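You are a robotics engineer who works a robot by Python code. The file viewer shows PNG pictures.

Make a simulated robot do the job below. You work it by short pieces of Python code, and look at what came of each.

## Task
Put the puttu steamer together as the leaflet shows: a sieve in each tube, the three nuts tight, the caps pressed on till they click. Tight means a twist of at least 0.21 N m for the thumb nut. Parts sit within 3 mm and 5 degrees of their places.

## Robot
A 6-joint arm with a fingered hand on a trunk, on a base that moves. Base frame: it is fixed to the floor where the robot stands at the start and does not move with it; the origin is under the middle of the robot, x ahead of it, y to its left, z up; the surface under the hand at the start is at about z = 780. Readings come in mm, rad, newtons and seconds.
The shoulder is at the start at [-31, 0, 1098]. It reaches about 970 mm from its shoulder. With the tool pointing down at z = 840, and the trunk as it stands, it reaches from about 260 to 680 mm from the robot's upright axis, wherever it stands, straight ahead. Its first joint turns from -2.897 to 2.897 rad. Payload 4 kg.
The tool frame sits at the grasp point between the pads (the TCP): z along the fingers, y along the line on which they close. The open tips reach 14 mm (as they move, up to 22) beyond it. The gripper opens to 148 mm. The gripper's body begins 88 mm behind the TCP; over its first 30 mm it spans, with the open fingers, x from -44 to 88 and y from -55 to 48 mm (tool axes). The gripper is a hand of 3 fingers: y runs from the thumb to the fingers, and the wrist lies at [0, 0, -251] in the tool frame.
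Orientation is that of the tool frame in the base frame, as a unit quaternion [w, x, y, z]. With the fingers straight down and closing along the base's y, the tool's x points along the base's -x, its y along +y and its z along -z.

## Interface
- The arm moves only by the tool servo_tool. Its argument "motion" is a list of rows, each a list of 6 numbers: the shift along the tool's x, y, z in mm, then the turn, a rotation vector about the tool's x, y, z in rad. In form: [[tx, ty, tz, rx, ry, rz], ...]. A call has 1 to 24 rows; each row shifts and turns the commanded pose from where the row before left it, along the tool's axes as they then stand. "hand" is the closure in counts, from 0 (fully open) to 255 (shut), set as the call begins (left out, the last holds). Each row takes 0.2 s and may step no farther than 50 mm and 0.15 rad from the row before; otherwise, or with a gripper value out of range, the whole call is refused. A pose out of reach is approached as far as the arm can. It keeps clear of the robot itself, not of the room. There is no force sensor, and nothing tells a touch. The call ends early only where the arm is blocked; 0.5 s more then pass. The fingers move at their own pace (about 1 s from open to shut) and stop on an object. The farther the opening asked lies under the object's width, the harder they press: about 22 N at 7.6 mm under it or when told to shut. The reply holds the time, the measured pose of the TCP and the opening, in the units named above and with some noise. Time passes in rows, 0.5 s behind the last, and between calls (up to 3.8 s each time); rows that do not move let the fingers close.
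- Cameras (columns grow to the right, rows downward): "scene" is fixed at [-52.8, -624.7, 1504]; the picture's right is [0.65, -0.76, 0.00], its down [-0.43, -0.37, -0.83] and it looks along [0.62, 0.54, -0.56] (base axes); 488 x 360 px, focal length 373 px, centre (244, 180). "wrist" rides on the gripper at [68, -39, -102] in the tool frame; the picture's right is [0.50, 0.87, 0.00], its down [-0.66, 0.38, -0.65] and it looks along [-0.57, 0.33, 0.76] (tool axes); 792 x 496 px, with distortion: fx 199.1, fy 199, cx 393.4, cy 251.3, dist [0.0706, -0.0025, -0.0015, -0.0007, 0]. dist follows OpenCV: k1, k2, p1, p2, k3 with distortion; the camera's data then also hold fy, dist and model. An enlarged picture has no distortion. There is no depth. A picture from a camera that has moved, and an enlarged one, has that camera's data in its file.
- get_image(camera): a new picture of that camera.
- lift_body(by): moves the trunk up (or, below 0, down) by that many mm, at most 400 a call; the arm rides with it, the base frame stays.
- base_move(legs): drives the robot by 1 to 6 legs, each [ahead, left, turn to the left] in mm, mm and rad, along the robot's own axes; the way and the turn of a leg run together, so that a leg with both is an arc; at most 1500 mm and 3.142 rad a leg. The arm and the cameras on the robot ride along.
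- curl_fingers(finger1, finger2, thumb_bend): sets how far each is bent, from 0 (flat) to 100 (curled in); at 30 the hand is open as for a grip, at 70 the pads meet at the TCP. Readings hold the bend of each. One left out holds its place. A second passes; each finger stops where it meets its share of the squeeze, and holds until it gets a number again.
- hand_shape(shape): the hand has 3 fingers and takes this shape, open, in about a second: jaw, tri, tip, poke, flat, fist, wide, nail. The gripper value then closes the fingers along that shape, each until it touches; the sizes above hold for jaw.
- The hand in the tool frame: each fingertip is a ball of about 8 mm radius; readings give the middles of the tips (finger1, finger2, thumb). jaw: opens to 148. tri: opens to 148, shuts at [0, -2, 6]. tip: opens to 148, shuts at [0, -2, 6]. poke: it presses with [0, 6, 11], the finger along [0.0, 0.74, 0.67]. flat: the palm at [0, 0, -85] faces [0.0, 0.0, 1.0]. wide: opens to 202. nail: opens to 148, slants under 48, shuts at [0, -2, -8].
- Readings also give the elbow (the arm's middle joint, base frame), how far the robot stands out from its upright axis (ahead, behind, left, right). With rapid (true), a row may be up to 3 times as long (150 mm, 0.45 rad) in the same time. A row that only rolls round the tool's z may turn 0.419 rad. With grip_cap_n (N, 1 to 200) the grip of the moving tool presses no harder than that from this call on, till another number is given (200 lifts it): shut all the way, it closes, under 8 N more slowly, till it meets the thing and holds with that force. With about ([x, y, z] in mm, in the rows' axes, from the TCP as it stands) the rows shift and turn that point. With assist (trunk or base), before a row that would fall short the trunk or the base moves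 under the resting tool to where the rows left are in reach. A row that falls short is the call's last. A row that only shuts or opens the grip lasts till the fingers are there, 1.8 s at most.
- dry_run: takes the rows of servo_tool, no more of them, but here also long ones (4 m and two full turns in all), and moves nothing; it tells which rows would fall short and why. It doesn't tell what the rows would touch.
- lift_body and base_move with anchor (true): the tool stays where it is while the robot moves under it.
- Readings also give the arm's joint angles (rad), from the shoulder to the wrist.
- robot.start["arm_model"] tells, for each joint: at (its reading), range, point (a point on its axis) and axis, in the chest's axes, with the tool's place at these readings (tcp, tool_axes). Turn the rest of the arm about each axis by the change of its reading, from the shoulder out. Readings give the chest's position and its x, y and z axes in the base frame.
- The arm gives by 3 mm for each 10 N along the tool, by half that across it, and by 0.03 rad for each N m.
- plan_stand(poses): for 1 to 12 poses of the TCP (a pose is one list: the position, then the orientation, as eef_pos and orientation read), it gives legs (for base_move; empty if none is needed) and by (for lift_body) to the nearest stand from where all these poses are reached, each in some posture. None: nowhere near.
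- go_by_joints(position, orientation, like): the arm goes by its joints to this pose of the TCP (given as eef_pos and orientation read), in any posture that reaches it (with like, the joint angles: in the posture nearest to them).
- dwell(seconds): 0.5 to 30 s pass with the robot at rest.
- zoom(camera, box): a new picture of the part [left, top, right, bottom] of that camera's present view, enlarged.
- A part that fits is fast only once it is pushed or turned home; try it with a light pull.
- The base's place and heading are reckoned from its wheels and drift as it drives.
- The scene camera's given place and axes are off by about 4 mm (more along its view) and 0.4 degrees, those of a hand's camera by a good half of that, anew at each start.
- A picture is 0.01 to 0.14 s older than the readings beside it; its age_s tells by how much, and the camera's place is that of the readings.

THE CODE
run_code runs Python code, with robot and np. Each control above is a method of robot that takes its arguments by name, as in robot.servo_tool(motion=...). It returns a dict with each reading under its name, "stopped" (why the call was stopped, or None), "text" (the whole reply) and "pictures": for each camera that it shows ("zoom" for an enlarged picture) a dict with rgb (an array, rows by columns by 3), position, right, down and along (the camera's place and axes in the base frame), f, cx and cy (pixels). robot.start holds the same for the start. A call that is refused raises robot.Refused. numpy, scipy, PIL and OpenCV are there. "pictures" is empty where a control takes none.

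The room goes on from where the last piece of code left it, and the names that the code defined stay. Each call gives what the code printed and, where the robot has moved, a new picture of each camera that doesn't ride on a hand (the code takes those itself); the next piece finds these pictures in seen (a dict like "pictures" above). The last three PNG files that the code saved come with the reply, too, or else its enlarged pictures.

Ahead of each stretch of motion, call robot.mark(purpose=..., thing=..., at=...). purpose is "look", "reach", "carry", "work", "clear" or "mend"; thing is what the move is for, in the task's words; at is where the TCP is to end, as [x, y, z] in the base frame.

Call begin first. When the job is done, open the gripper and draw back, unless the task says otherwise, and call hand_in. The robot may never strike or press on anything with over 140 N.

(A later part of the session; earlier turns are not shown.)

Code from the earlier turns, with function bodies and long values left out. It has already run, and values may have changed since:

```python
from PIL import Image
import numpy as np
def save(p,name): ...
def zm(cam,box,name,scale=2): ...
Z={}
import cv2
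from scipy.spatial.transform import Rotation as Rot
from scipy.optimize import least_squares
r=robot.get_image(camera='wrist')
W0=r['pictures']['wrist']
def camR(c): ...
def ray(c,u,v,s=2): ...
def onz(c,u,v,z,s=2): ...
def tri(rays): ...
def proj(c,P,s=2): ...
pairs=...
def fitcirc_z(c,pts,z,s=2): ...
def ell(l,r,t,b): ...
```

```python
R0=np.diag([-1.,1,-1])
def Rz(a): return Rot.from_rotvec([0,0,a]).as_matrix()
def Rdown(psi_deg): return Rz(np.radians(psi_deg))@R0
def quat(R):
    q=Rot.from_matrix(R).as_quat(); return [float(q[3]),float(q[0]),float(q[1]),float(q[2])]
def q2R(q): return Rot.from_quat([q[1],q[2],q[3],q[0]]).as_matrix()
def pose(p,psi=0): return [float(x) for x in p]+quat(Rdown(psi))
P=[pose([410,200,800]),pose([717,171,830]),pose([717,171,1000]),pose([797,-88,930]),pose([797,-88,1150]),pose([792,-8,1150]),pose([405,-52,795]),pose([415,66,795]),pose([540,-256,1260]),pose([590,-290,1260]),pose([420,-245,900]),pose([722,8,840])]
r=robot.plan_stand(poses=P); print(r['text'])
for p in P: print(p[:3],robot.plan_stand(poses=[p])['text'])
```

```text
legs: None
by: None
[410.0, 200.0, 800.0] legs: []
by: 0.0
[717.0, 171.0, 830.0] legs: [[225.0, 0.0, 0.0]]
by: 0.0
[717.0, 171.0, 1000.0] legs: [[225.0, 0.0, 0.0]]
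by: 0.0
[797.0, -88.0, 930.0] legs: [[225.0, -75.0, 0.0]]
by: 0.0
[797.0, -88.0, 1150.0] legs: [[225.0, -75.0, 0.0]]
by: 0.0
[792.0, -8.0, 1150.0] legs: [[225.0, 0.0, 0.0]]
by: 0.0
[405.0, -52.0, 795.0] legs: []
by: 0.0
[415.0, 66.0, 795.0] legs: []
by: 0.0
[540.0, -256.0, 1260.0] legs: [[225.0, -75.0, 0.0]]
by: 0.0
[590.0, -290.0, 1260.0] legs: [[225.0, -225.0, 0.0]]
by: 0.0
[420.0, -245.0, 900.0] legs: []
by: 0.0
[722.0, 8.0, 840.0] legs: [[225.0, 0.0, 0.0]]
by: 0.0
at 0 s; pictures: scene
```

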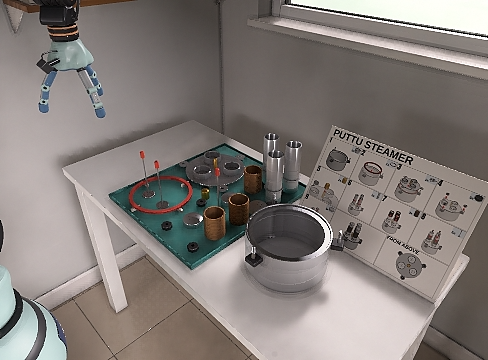

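```python
AM=robot.start['arm_model']
AX=np.array(AM['axis'],float);PT=np.array(AM['point'],float);AT=np.array(AM['at'],float);RG=np.array(AM['range'])
def fk_chest(q):
    R=np.eye(3);t=np.zeros(3)
    for i in range(7):
        if np.linalg.norm(AX[i])<.5: continue
        Ri=Rot.from_rotvec(AX[i]/np.linalg.norm(AX[i])*(q[i]-AT[i])).as_matrix()
        ti=PT[i]-Ri@PT[i]
        t=R@ti+t;R=R@Ri
    return R@np.array(AM['tcp'])+t, R@np.array(AM['tool_axes']).T
S=dict(robot.start)
def fk(q,cp=None,cR=None):
    cp=np.array(S['chest position']) if cp is None else cp
    cR=np.array(S['chest axes']).T if cR is None else cR
    p,R=fk_chest(q);return cR@p+cp,cR@R
print(fk(AT))
idx=[0,1,3,4,5,6]
def ik(p,R,q0=None,cp=None,cR=None):
    q0=AT.copy() if q0 is None else np.array(q0,float)
    def f(x):
        q=np.zeros(7);q[idx]=x;pp,RR=fk(q,cp,cR)
        return np.r_[pp-p,300*Rot.from_matrix(RR@R.T).as_rotvec()]
    x0=np.clip(q0[idx],RG[idx,0]+1e-3,RG[idx,1]-1e-3)
    s=least_squares(f,x0,bounds=(RG[idx,0],RG[idx,1]))
    q=np.zeros(7);q[idx]=s.x;return q,np.linalg.norm(s.fun)
for z in (795,840,930,1000,1100,1150,1200,1260):
    ok=[x for x in range(150,900,10) if ik(np.array([x,0,z]),Rdown(-90))[1]<0.5]
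    print(z,ok[0],ok[-1])
def rows_to(p0,Ra,p1,Rb):
    return [list(map(float,np.r_[Ra.T@(np.array(p1)-p0),Rot.from_matrix(Ra.T@Rb).as_rotvec()]))]
p0=np.array(S['eef_pos']);Ra=q2R(S['orientation'])
for p in ([717,171,830],[797,-88,930],[797,-88,1130],[590,-290,1250]):
    print(p,robot.dry_run(motion=rows_to(p0,Ra,p,Rdown(0)))['text'])
```

```text
(array([ 337.9,  223. , 1152.2]), array([[-1.,  0.,  0.],
       [ 0.,  1., -0.],
       [-0., -0., -1.]]))
795 250 690
840 250 690
930 240 680
1000 210 670
1100 150 640
1150 150 620
1200 150 600
1260 150 560
[717, 171, 830] would fall short: row 1 (row 1: the arm is stretched; short by 62.0 mm and 0.0 rad; no clear posture reaches the last pose from here; it does with the base 100.0 mm ahead and 0.0 to the left; it does with the tool turned by [0.367, -0.367, 0.0] rad about the base axes; with assist the robot looks for a place from which the rows are in reach)
fingertips at the last pose, as now bent (base frame): [[647.0, 213.0, 824.0], [789.0, 213.0, 824.0], [718.0, 90.0, 823.0]]
[797, -88, 930] would fall short: row 1 (row 1: the arm is stretched; short by 151.0 mm and 0.0 rad; no clear posture reaches the last pose from here; it does with the base 200.0 mm ahead and 0.0 to the left; with assist the robot looks for a place from which the rows are in reach)
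fingertips at the last pose, as now bent (base frame): [[726.0, -46.0, 923.0], [868.0, -46.0, 923.0], [797.0, -169.0, 923.0]]
[797, -88, 1130] would fall short: row 1 (row 1: the arm is stretched; short by 199.0 mm and 0.0 rad; no clear posture reaches the last pose from here; it does with the base 300.0 mm ahead and 0.0 to the left; with assist the robot looks for a place from which the rows are in reach)
fingertips at the last pose, as now bent (base frame): [[726.0, -47.0, 1123.0], [868.0, -47.0, 1123.0], [797.0, -170.0, 1123.0]]
[590, -290, 1250] would fall short: row 1 (row 1: joint 5 at its end (1 is at the shoulder); short by 98.0 mm and 0.0 rad; no clear posture reaches the last pose from here; it does with the base 200.0 mm ahead and 0.0 to the left; with assist the robot looks for a place from which the rows are in reach)
fingertips at the last pose, as now bent (base frame): [[519.0, -249.0, 1243.0], [661.0, -249.0, 1243.0], [590.0, -372.0, 1243.0]]
at 0 s; pictures: scene
```

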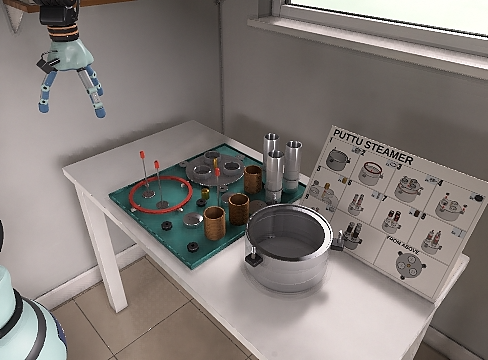

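```python
SC=robot.start['pictures']['scene']
z=zm('scene',[0,180,244,360],'a1.png')
im=Image.fromarray(np.asarray(SC['rgb']).astype(np.uint8)).resize((976*3//2,720*3//2),Image.LANCZOS)
from PIL import ImageDraw
d=ImageDraw.Draw(im)
def circ(c,R,n=120): 
    t=np.linspace(0,2*np.pi,n); return np.c_[c[0]+R*np.cos(t),c[1]+R*np.sin(t),np.full(n,c[2])]
for zz,R,col in [(100,260,'red'),(300,260,'orange'),(500,150,'yellow'),(750,150,'blue'),(1000,100,'white')]:
    d.line([tuple(p) for p in proj(SC,circ([0,0,zz],R),3)],fill=col)
im.save('a2.png')
for dx in (100,125,150,175):
    print(dx,robot.plan_stand(poses=[pose([797-dx,-88,935]),pose([405-dx,-52,800])])['text'])
z=zm('scene',[0,0,160,130],'a3.png')
```

```text
100 legs: [[300.0, 225.0, 0.0]]
by: -100.0
125 legs: [[225.0, 225.0, 0.0]]
by: 0.0
150 legs: [[225.0, 225.0, 0.0]]
by: 0.0
175 legs: [[225.0, 225.0, 0.0]]
by: 0.0
at 0 s; pictures: scene, a1.png, a2.png, a3.png
```

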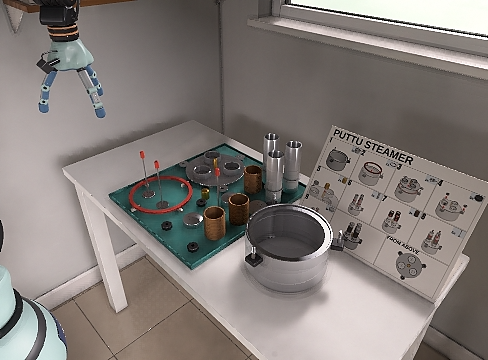

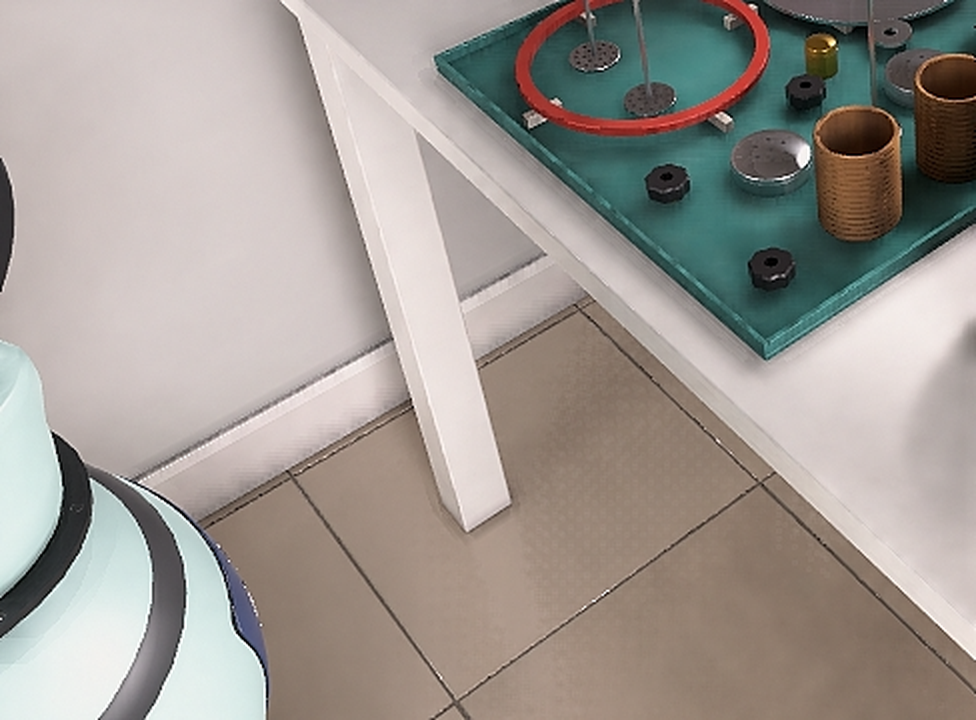

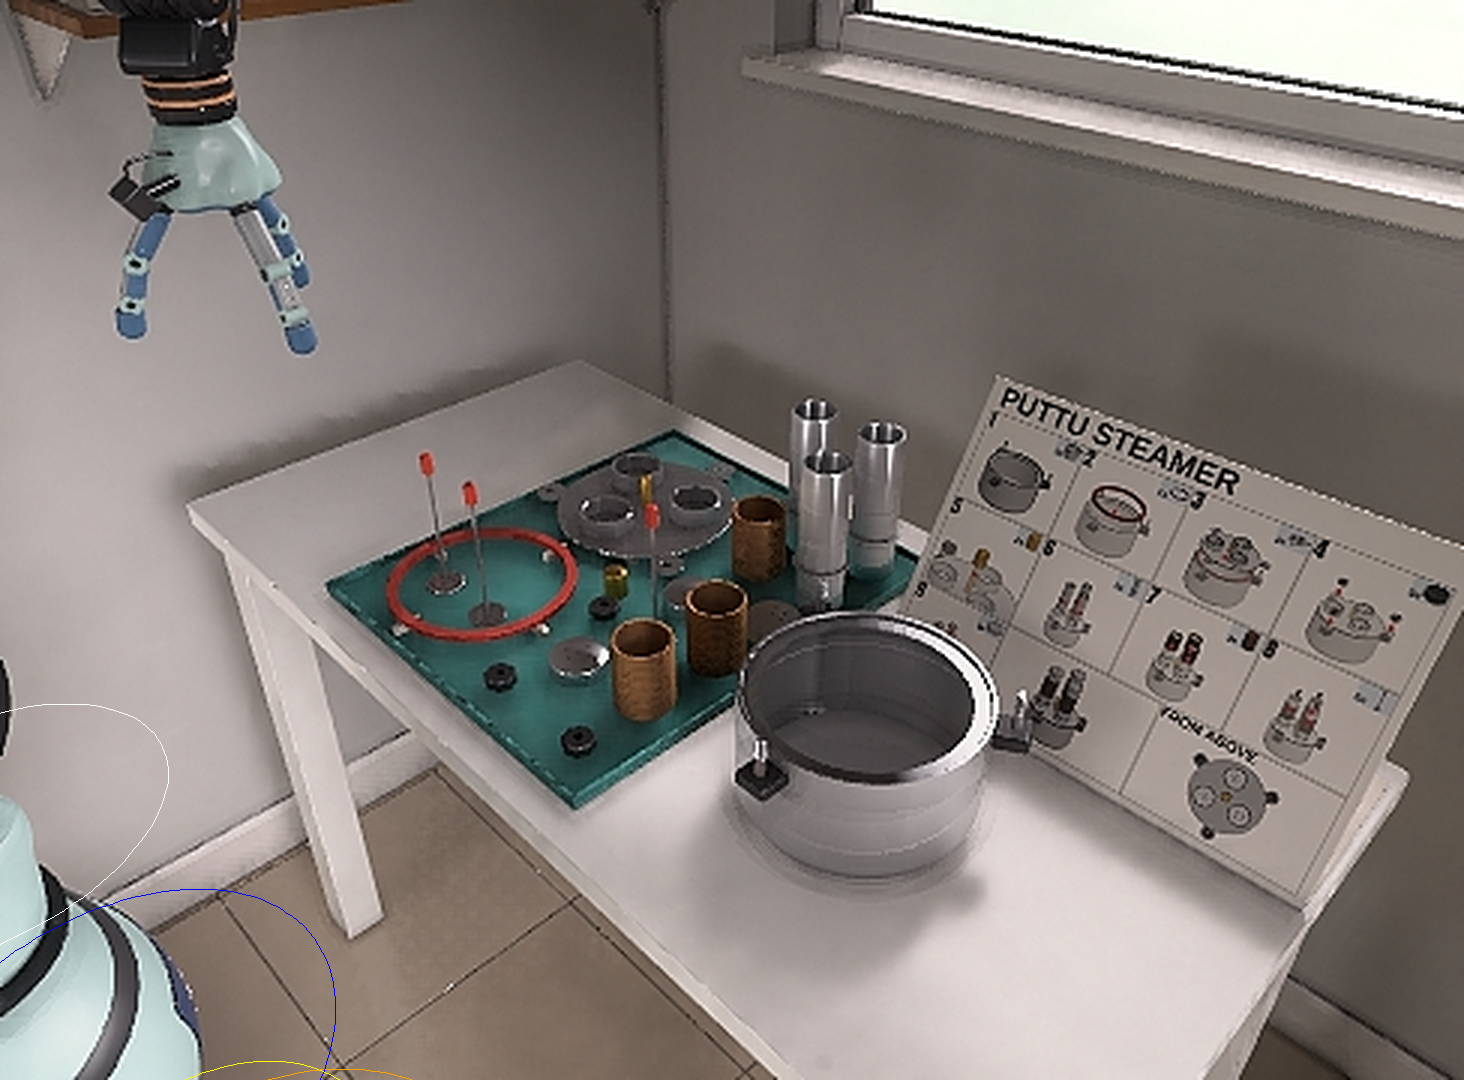

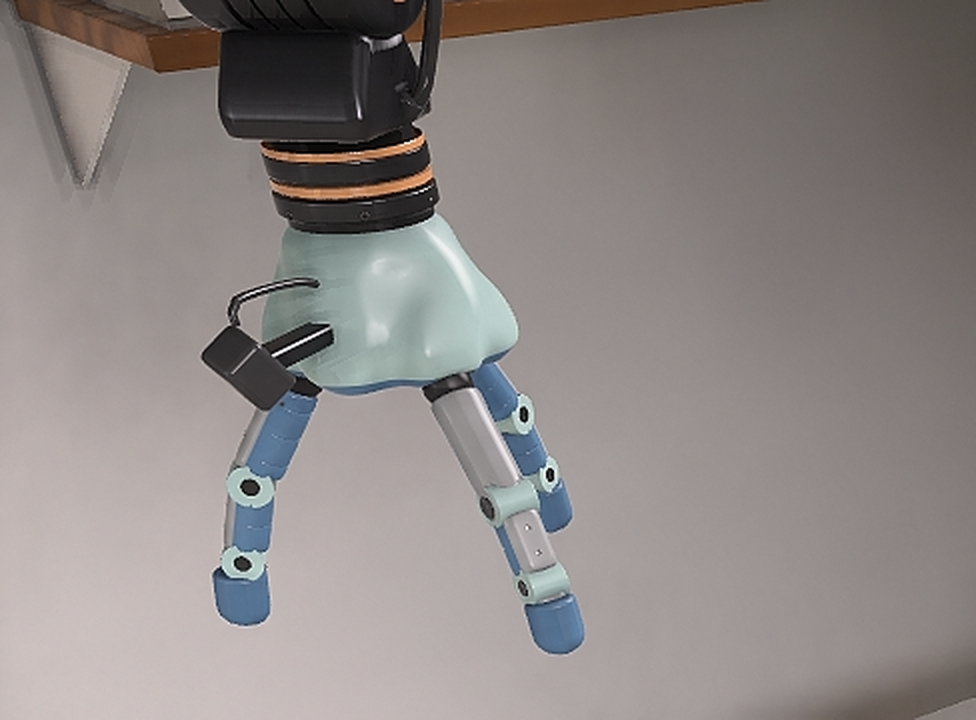

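```python
def rows_multi(p0,Ra,wps):
    rows=[];p=np.array(p0,float);R=Ra
    for pp,RR in wps:
        rows+=rows_to(p,R,pp,RR);p=np.array(pp,float);R=RR
    return rows
for dx in (140,):
  for p,psi in (([405,-52,790],0),([405,-52,790],-90),([400,-52,790],-150),([415,66,790],-60),([797,-88,930],-60),([797,-88,1020],-60),([792,-8,1050],-60),([601,-260,1240],-60),([506,-307,1240],-60),([481,238,1130],-60)):
    pp=np.array(p)-[dx,0,0]
    t=robot.dry_run(motion=rows_multi(p0,Ra,[([400,0,1050],Rdown(-40)),(pp,Rdown(psi))]))['text']
    print(p,psi,t.split('\n')[0][:260], np.round(ik(pp,Rdown(psi))[0],2).tolist())
```

```text
[405, -52, 790] 0 every row is in reach [0.17, 0.46, 0.0, 2.48, 0.48, 0.06, -2.22]
[405, -52, 790] -90 every row is in reach [0.17, 0.46, 0.0, 2.48, 0.48, 0.06, -0.65]
[400, -52, 790] -150 every row is in reach [0.17, 0.45, 0.0, 2.5, 0.61, 0.05, 0.27]
[415, 66, 790] -60 every row is in reach [-0.21, 0.46, 0.0, 2.44, -0.38, 0.09, 0.06]
[797, -88, 930] -60 every row is in reach [0.13, 0.94, 0.0, 0.74, 0.02, 1.3, -0.66]
[797, -88, 1020] -60 every row is in reach [0.13, 0.92, 0.0, 0.53, 0.02, 1.54, -0.66]
[792, -8, 1050] -60 every row is in reach [0.01, 0.85, 0.0, 0.57, 0.0, 1.56, -0.54]
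[601, -260, 1240] -60 every row is in reach [0.55, 0.39, 0.0, 0.91, 0.08, 1.71, -1.05]
[506, -307, 1240] -60 every row is in reach [0.75, 0.21, 0.0, 1.2, 0.1, 1.61, -1.26]
[481, 238, 1130] -60 every row is in reach [-0.63, 0.05, 0.0, 1.73, -0.1, 1.23, 0.14]
at 0 s; pictures: scene
```

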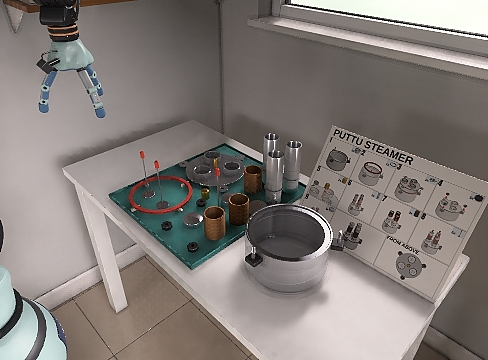

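```python
LOG=[]
def upd(r):
    global S
    S={**S,**{k:v for k,v in r.items() if k!='pictures'}}
    LOG.append({k:v for k,v in r.items() if k not in('pictures','text')})
    return r
robot.mark(purpose='reach',thing='gasket ring',at=[582,246,803])
r=upd(robot.base_move(legs=[[140,0,0]])); print(r['text'])
r=robot.get_image(camera='wrist'); W1=r['pictures']['wrist']; save(W1,'w.png')
```

```text
time: 1.9
eef_pos: [478.7, 223.2, 1151.8]
orientation: [0.0, 0.001, 1.0, -0.001]
grip_width: 148.1
shape: jaw
bend: [30.0, 30.0, 30.0]
fingertips: [[70.9, 40.3, 5.8], [-70.9, 40.4, 6.1], [0.0, -82.2, 6.2]]
joint angles: [-0.613, 0.009, 0.0, 1.719, -0.093, 1.288, -0.937]
elbow: [203.8, 25.5, 1465.6]
trunk travel left (down, up): [-250.0, 67.0]
robot x, y, heading: [142.5, 0.5, 0.002]
stands out: [421.0, 293.0, 357.0, 260.0]
chest position: [79.6, -0.1, 1102.0]
chest axes: [[0.9881, -0.0009, -0.1538], [0.0009, 1.0, 0.0], [0.1538, -0.0001, 0.9881]]
at 2 s; pictures: scene, w.png
```

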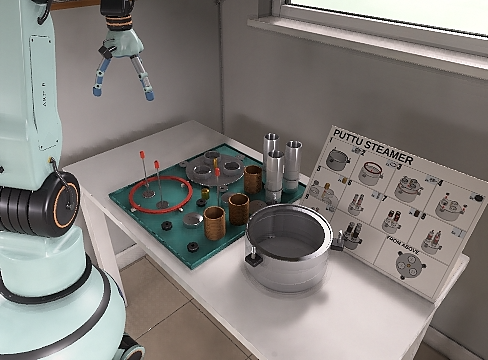

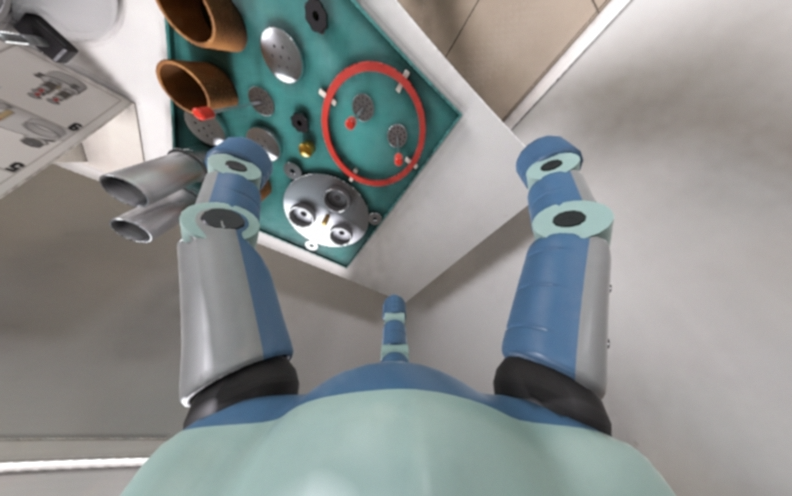

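```python
Z['w1_ring']=zm('wrist',[270,55,460,195],'a1.png')
Z['w1_lid']=zm('wrist',[250,150,420,270],'a2.png')
Z['w1_nut']=zm('wrist',[150,0,360,150],'a3.png')
print({k:v for k,v in Z['w1_ring'].items() if k!='rgb'})
```

```text
{'position': array([ 410.6,  185.7, 1254.5]), 'right': array([-0.5,  0.9, -0. ]), 'down': array([0.7, 0.4, 0.7]), 'along': array([ 0.6,  0.3, -0.8]), 'f': 762.1, 'cx': 498.8, 'cy': 706.5, 'age_s': 0.029}
at 2 s; pictures: a1.png, a2.png, a3.png
```

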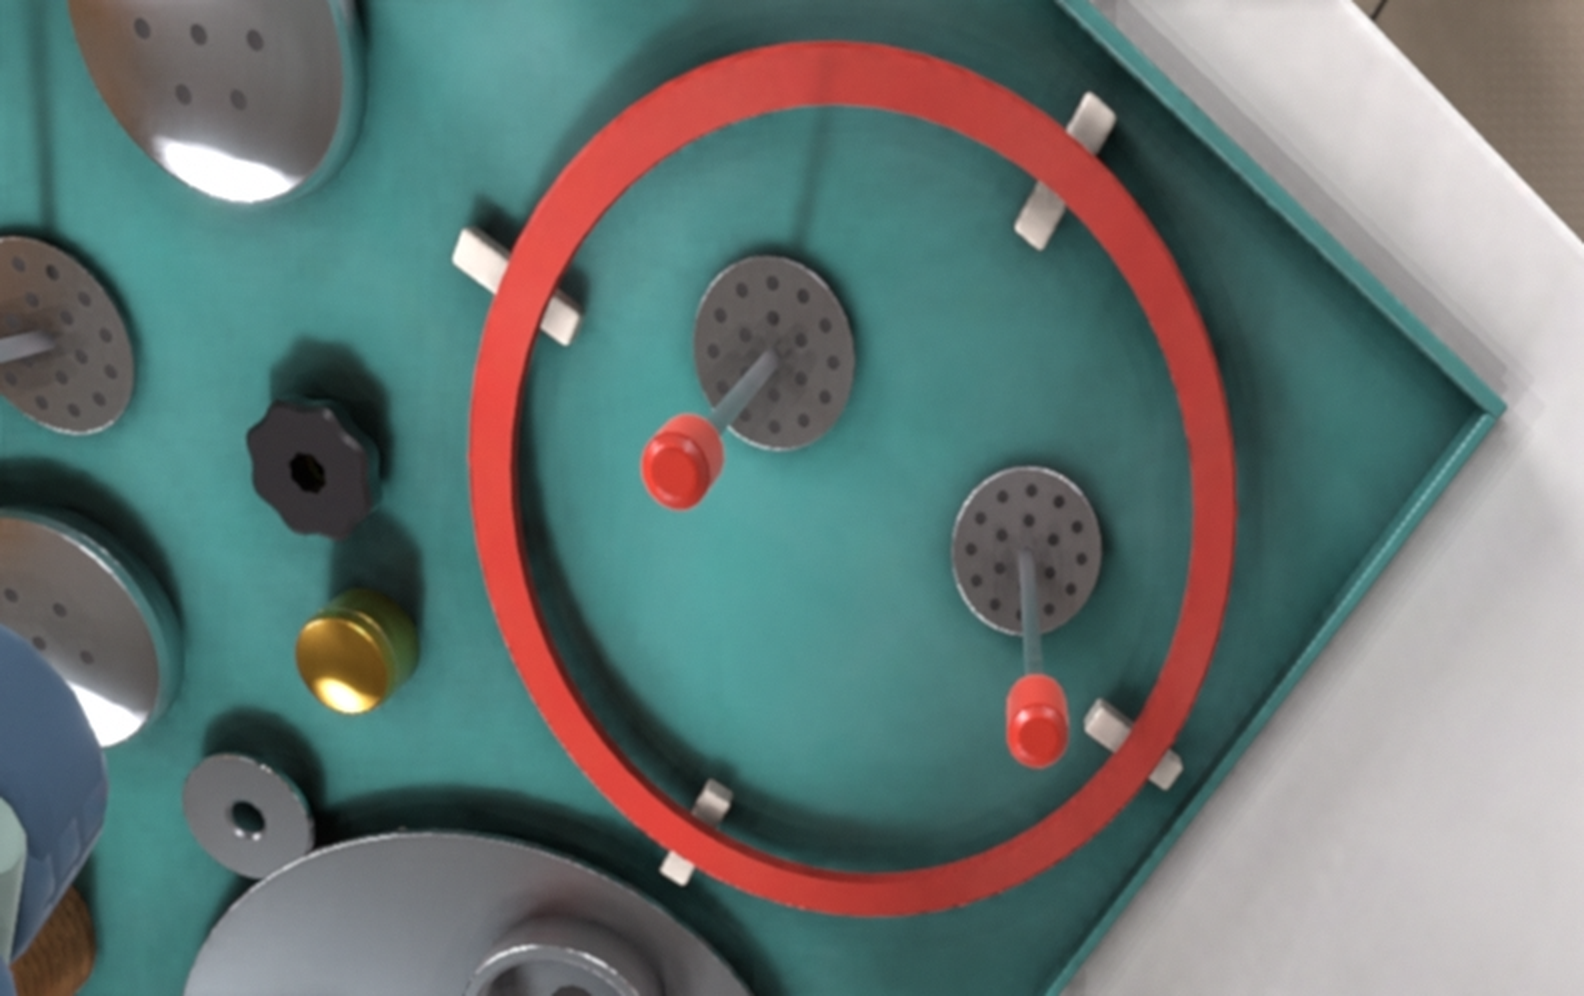

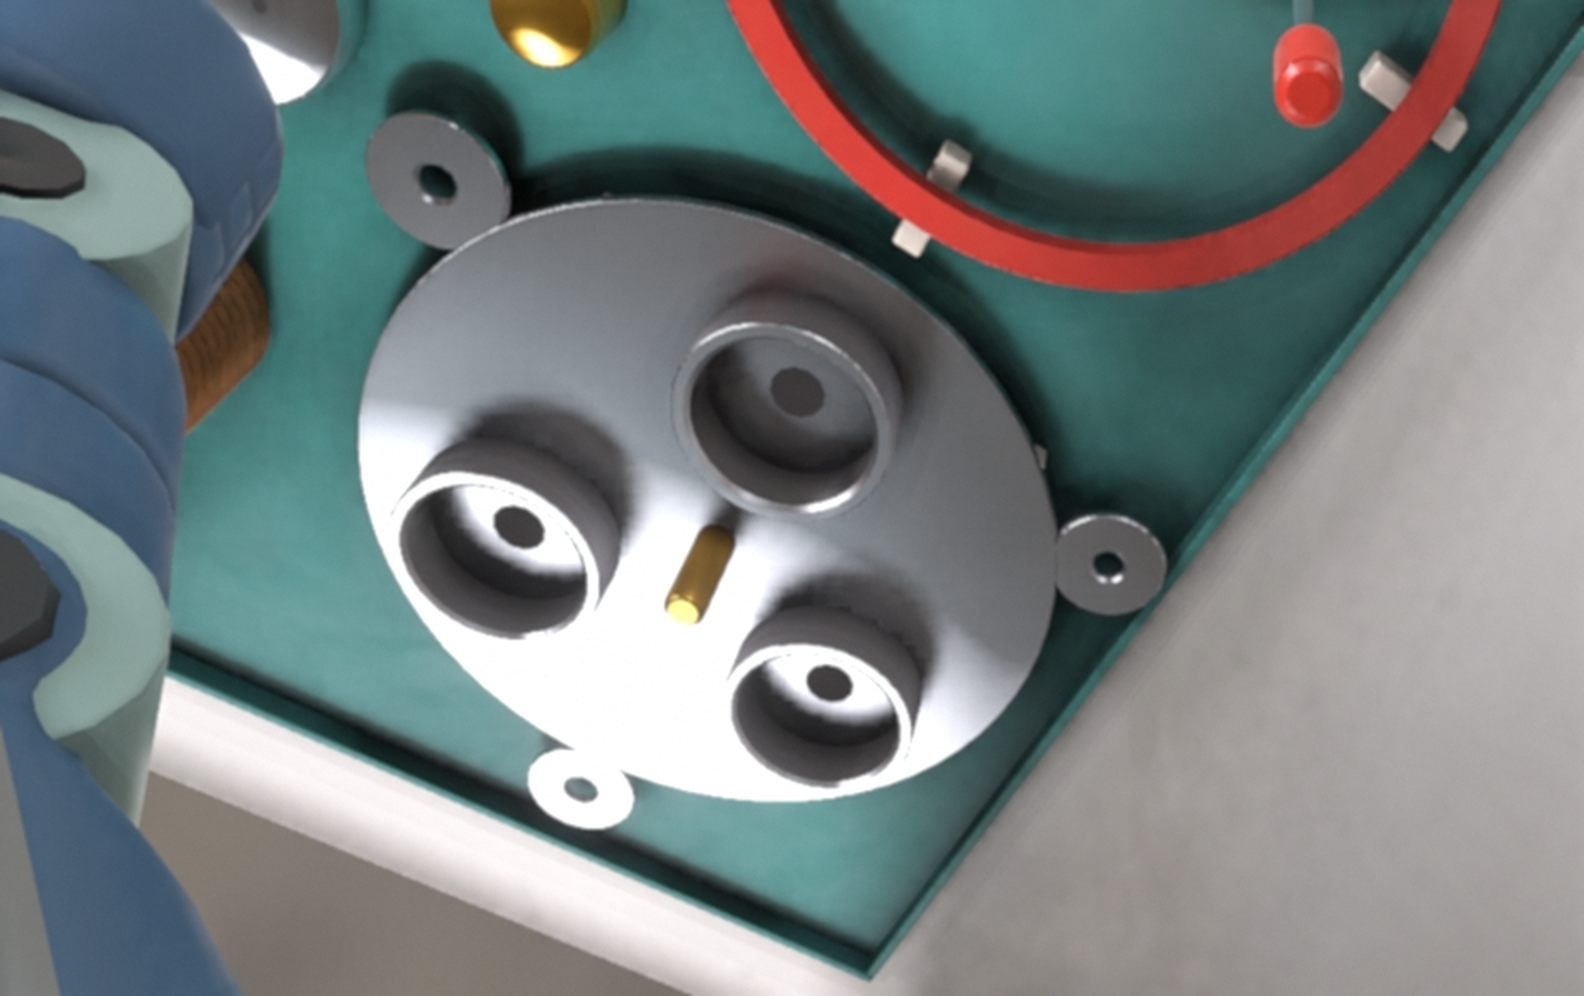

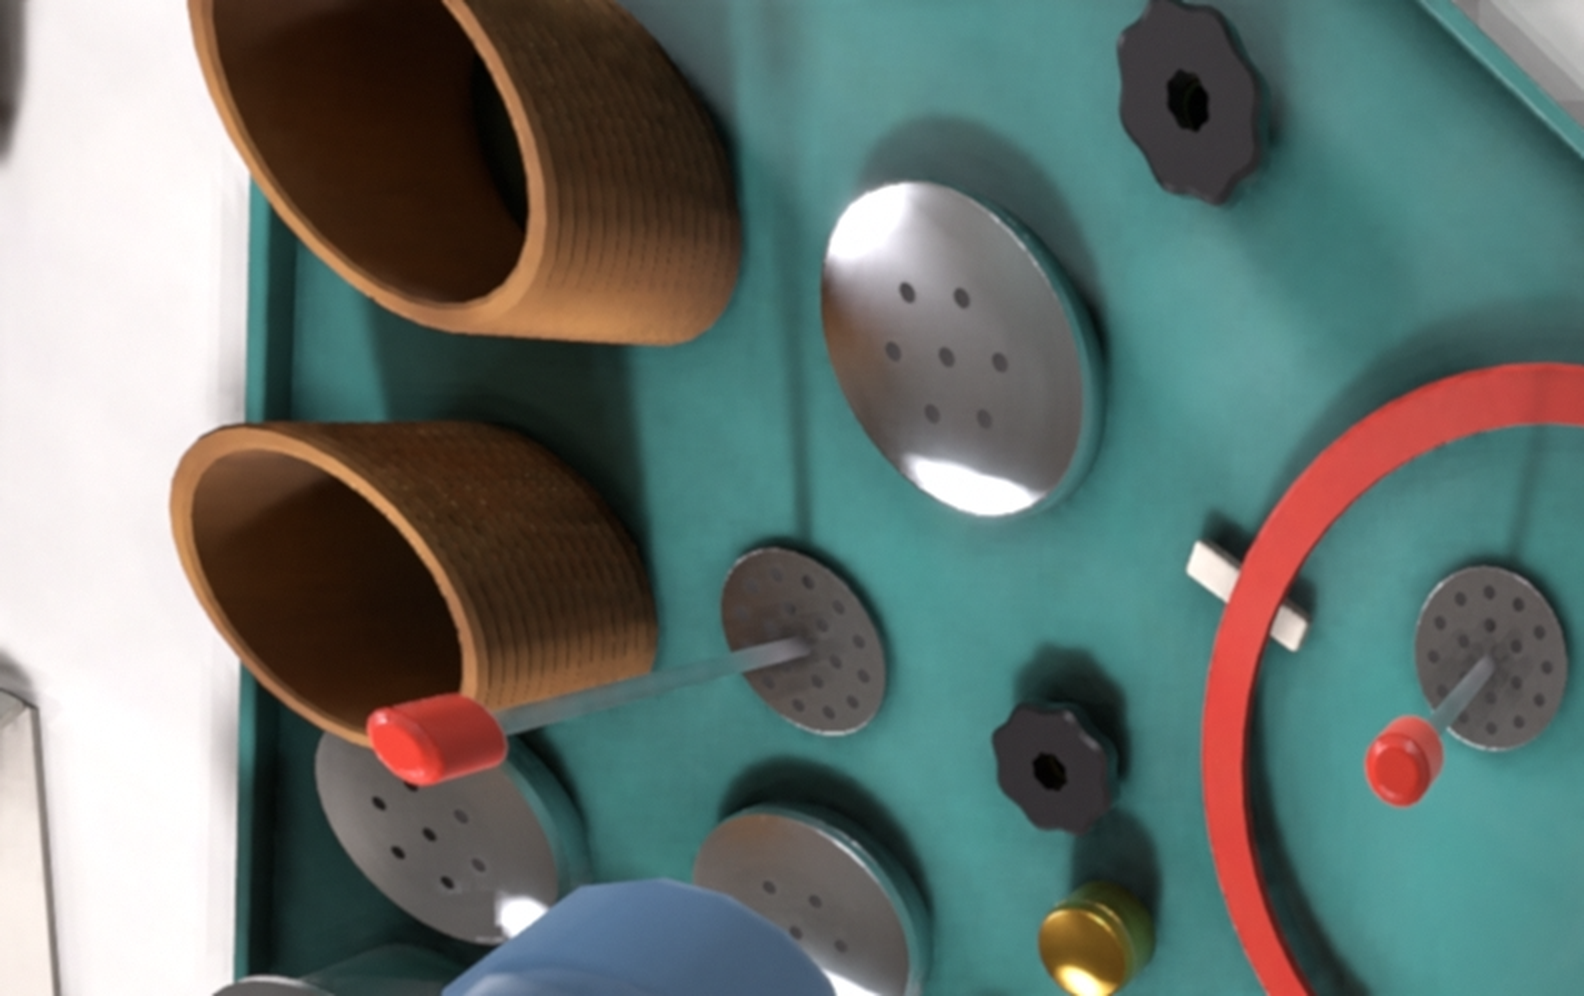

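```python
from scipy.spatial.transform import Slerp
C={'p':np.array(S['eef_pos'],float),'R':q2R(S['orientation'])}
def meas(): return np.array(S['eef_pos'],float),q2R(S['orientation'])
def yaw_of(R): 
    M=R@R0.T; return np.degrees(np.arctan2(M[1,0]-M[0,1],M[0,0]+M[1,1]))
def cnt(w): return int(round(np.clip(255*(1-w/148.),0,255)))
def dense(wps,blend):
    # wps: list of 6-vectors (x,y,z,psi,tiltx,tilty in deg), corner-blended
    W=[np.array(w,float) for w in wps]; out=[W[0]]
    L=lambda a,b:max(np.linalg.norm((b-a)[:3]),np.linalg.norm((b-a)[3:])*5.5,1e-6)
    for i in range(1,len(W)):
        if i==len(W)-1:
            out+=list(np.linspace(out[-1],W[i],40)[1:])
        else:
            b=blend[i-1] if hasattr(blend,'__len__') else blend
            la,lb=L(W[i-1],W[i]),L(W[i],W[i+1])
            a=W[i]+(W[i-1]-W[i])*min(b/la,.5);c=W[i]+(W[i+1]-W[i])*min(b/lb,.5)
            out+=list(np.linspace(out[-1],a,40)[1:])
            for t in np.linspace(0,1,20)[1:]: out.append((1-t)**2*a+2*t*(1-t)*W[i]+t*t*c)
    return np.array(out)
def Rof(w): return Rot.from_rotvec(np.radians([w[4],w[5],0])).as_matrix()@Rdown(w[3])
def six(w): 
    w=list(w); return np.array(w+[0]*(6-len(w)),float)
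CW=six([*C['p'],yaw_of(C['R'])])
def plan(wps,v=45,blend=40,n=None):
    D=dense([CW]+[six(w) for w in wps],blend)
    ds=np.maximum(np.linalg.norm(np.diff(D[:,:3],axis=0),axis=1),np.radians(np.linalg.norm(np.diff(D[:,3:],axis=0),axis=1))*50/0.145)
    s=np.r_[0,np.cumsum(ds+1e-9)]
    if n is None:
        n=1
        while True:
            wts=np.minimum(1,np.minimum(np.arange(1,n+1)/2.,np.arange(n,0,-1)/2.5))
            if s[-1]*wts.max()/wts.sum()<=v: break
            n+=1
    wts=np.minimum(1,np.minimum(np.arange(1,n+1)/2.,np.arange(n,0,-1)/2.5))
    ss=np.cumsum(wts)/wts.sum()*s[-1]
    return np.array([[np.interp(x,s,D[:,k]) for k in range(6)] for x in ss])
def report():
    p,R=meas(); e=Rot.from_matrix(R@C['R'].T).as_rotvec()
    print('t',S['time'],'pos',p,'yaw %.2f'%yaw_of(R),'| err',np.round(p-C['p'],2).tolist(),'mrad',np.round(e*1e3,1).tolist(),'| w',S['grip_width'],'tips',np.array(S['fingertips']).tolist(),'q',np.round(S['joint angles'],2).tolist(),'stop',S['stopped'])
def run(Q,hand=None,cap=None,quiet=False,**kw):
    global CW
    for i in range(0,len(Q),24):
        rows=rows_multi(C['p'],C['R'],[(q[:3],Rof(q)) for q in Q[i:i+24]])
        a=dict(motion=rows,**kw)
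        if hand is not None and i==0:a['hand']=hand
        if cap is not None and i==0:a['grip_cap_n']=cap
        r=upd(robot.servo_tool(**a)); q=Q[i:i+24][-1]
        CW=np.array(q,float);C['p']=CW[:3].copy();C['R']=Rof(q)
        if r['stopped']:
            print('STOPPED',r['text']);break
    if not quiet: report()
    return r
def go(wps,hand=None,cap=None,v=45,blend=40,n=None,hold=0,quiet=False):
    Q=plan(wps,v,blend,n)
    if hold: Q=np.vstack([Q]+[Q[-1]]*hold)
    return run(Q,hand,cap,quiet)
def check(wps,v=45,blend=40):
    Q=plan(wps,v,blend); print(len(Q),'rows')
    Q=Q[np.unique(np.linspace(0,len(Q)-1,24).round().astype(int))]
    print(robot.dry_run(motion=rows_multi(C['p'],C['R'],[(q[:3],Rof(q)) for q in Q]))['text'].split('\n')[0])
def wpic(name='w.png'):
    p=robot.get_image(camera='wrist')['pictures']['wrist']
    Image.fromarray(np.asarray(p['rgb']).astype(np.uint8)).resize((1584,992),Image.LANCZOS).save(name); return p
robot.mark(purpose='reach',thing='gasket ring',at=[582,246,803])
r=go([[582,246,985,-60]],hand=cnt(42)); print(r['text']); print(r['pictures'].keys())
W2=wpic()
```

```text
t 4.3 pos [582.4 246.9 985.3] yaw -60.10 | err [0.4, 0.9, 0.3] mrad [2.7, 0.7, -1.8] | w 40.7 tips [[22.9, 14.0, 5.9], [-22.2, 14.9, 5.9], [0.8, -29.1, 6.8]] q [-0.5, 0.41, 0.0, 1.63, -0.09, 0.97, 0.02] stop None
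time: 4.3
eef_pos: [582.4, 246.9, 985.3]
orientation: [-0.001, 0.501, 0.866, 0.001]
grip_width: 40.7
shape: jaw
bend: [60.0, 60.0, 59.0]
fingertips: [[22.9, 14.0, 5.9], [-22.2, 14.9, 5.9], [0.8, -29.1, 6.8]]
joint angles: [-0.504, 0.407, 0.0, 1.627, -0.086, 0.972, 0.023]
elbow: [317.6, 86.6, 1401.5]
joints allow a turn about the tool's z of: [2.967, -2.967]
trunk travel left (down, up): [-250.0, 67.0]
robot x, y, heading: [142.8, 0.6, 0.002]
stands out: [505.0, 293.0, 357.0, 260.0]
chest position: [81.0, 2.1, 1102.9]
chest axes: [[0.988, -0.0009, -0.1542], [0.0009, 1.0, 0.0], [0.1542, -0.0001, 0.988]]
dict_keys([])
at 4 s; pictures: scene, w.png
```

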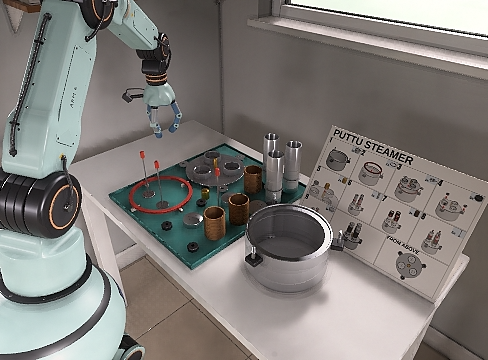

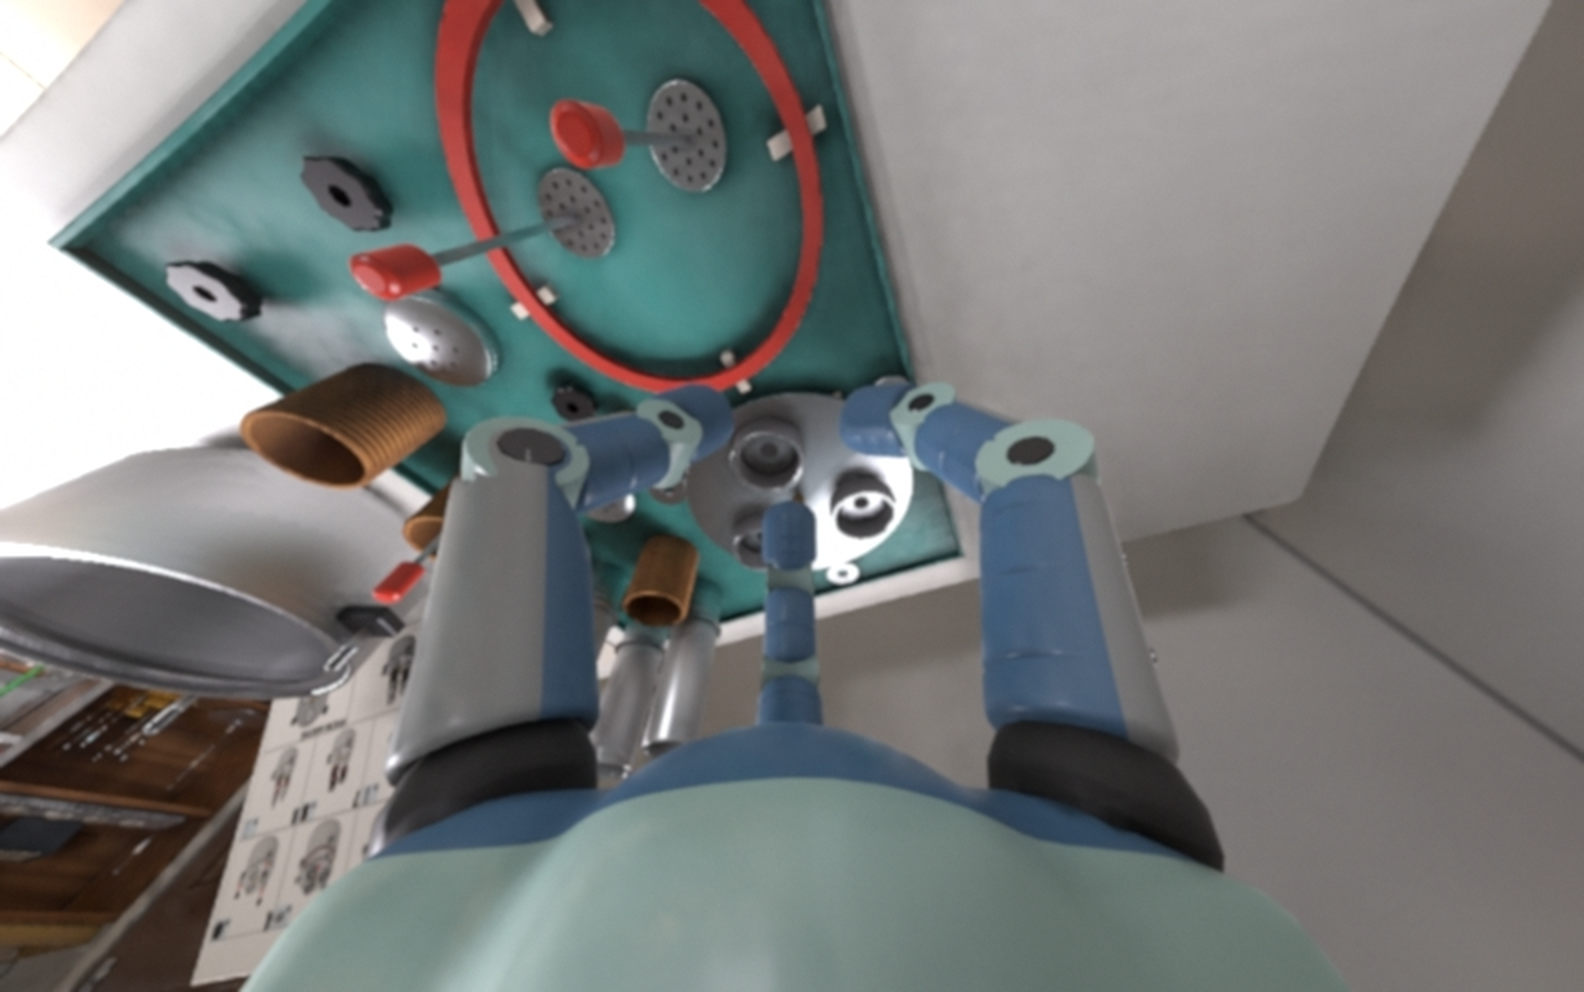

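```python
Z['w2_ring']=zm('wrist',[200,10,440,205],'a1.png')
Z['w2_lid']=zm('wrist',[330,180,490,300],'a2.png')
Z['s2_hand']=zm('scene',[112,70,212,145],'a3.png')
```

```text
at 4 s; pictures: a1.png, a2.png, a3.png
```

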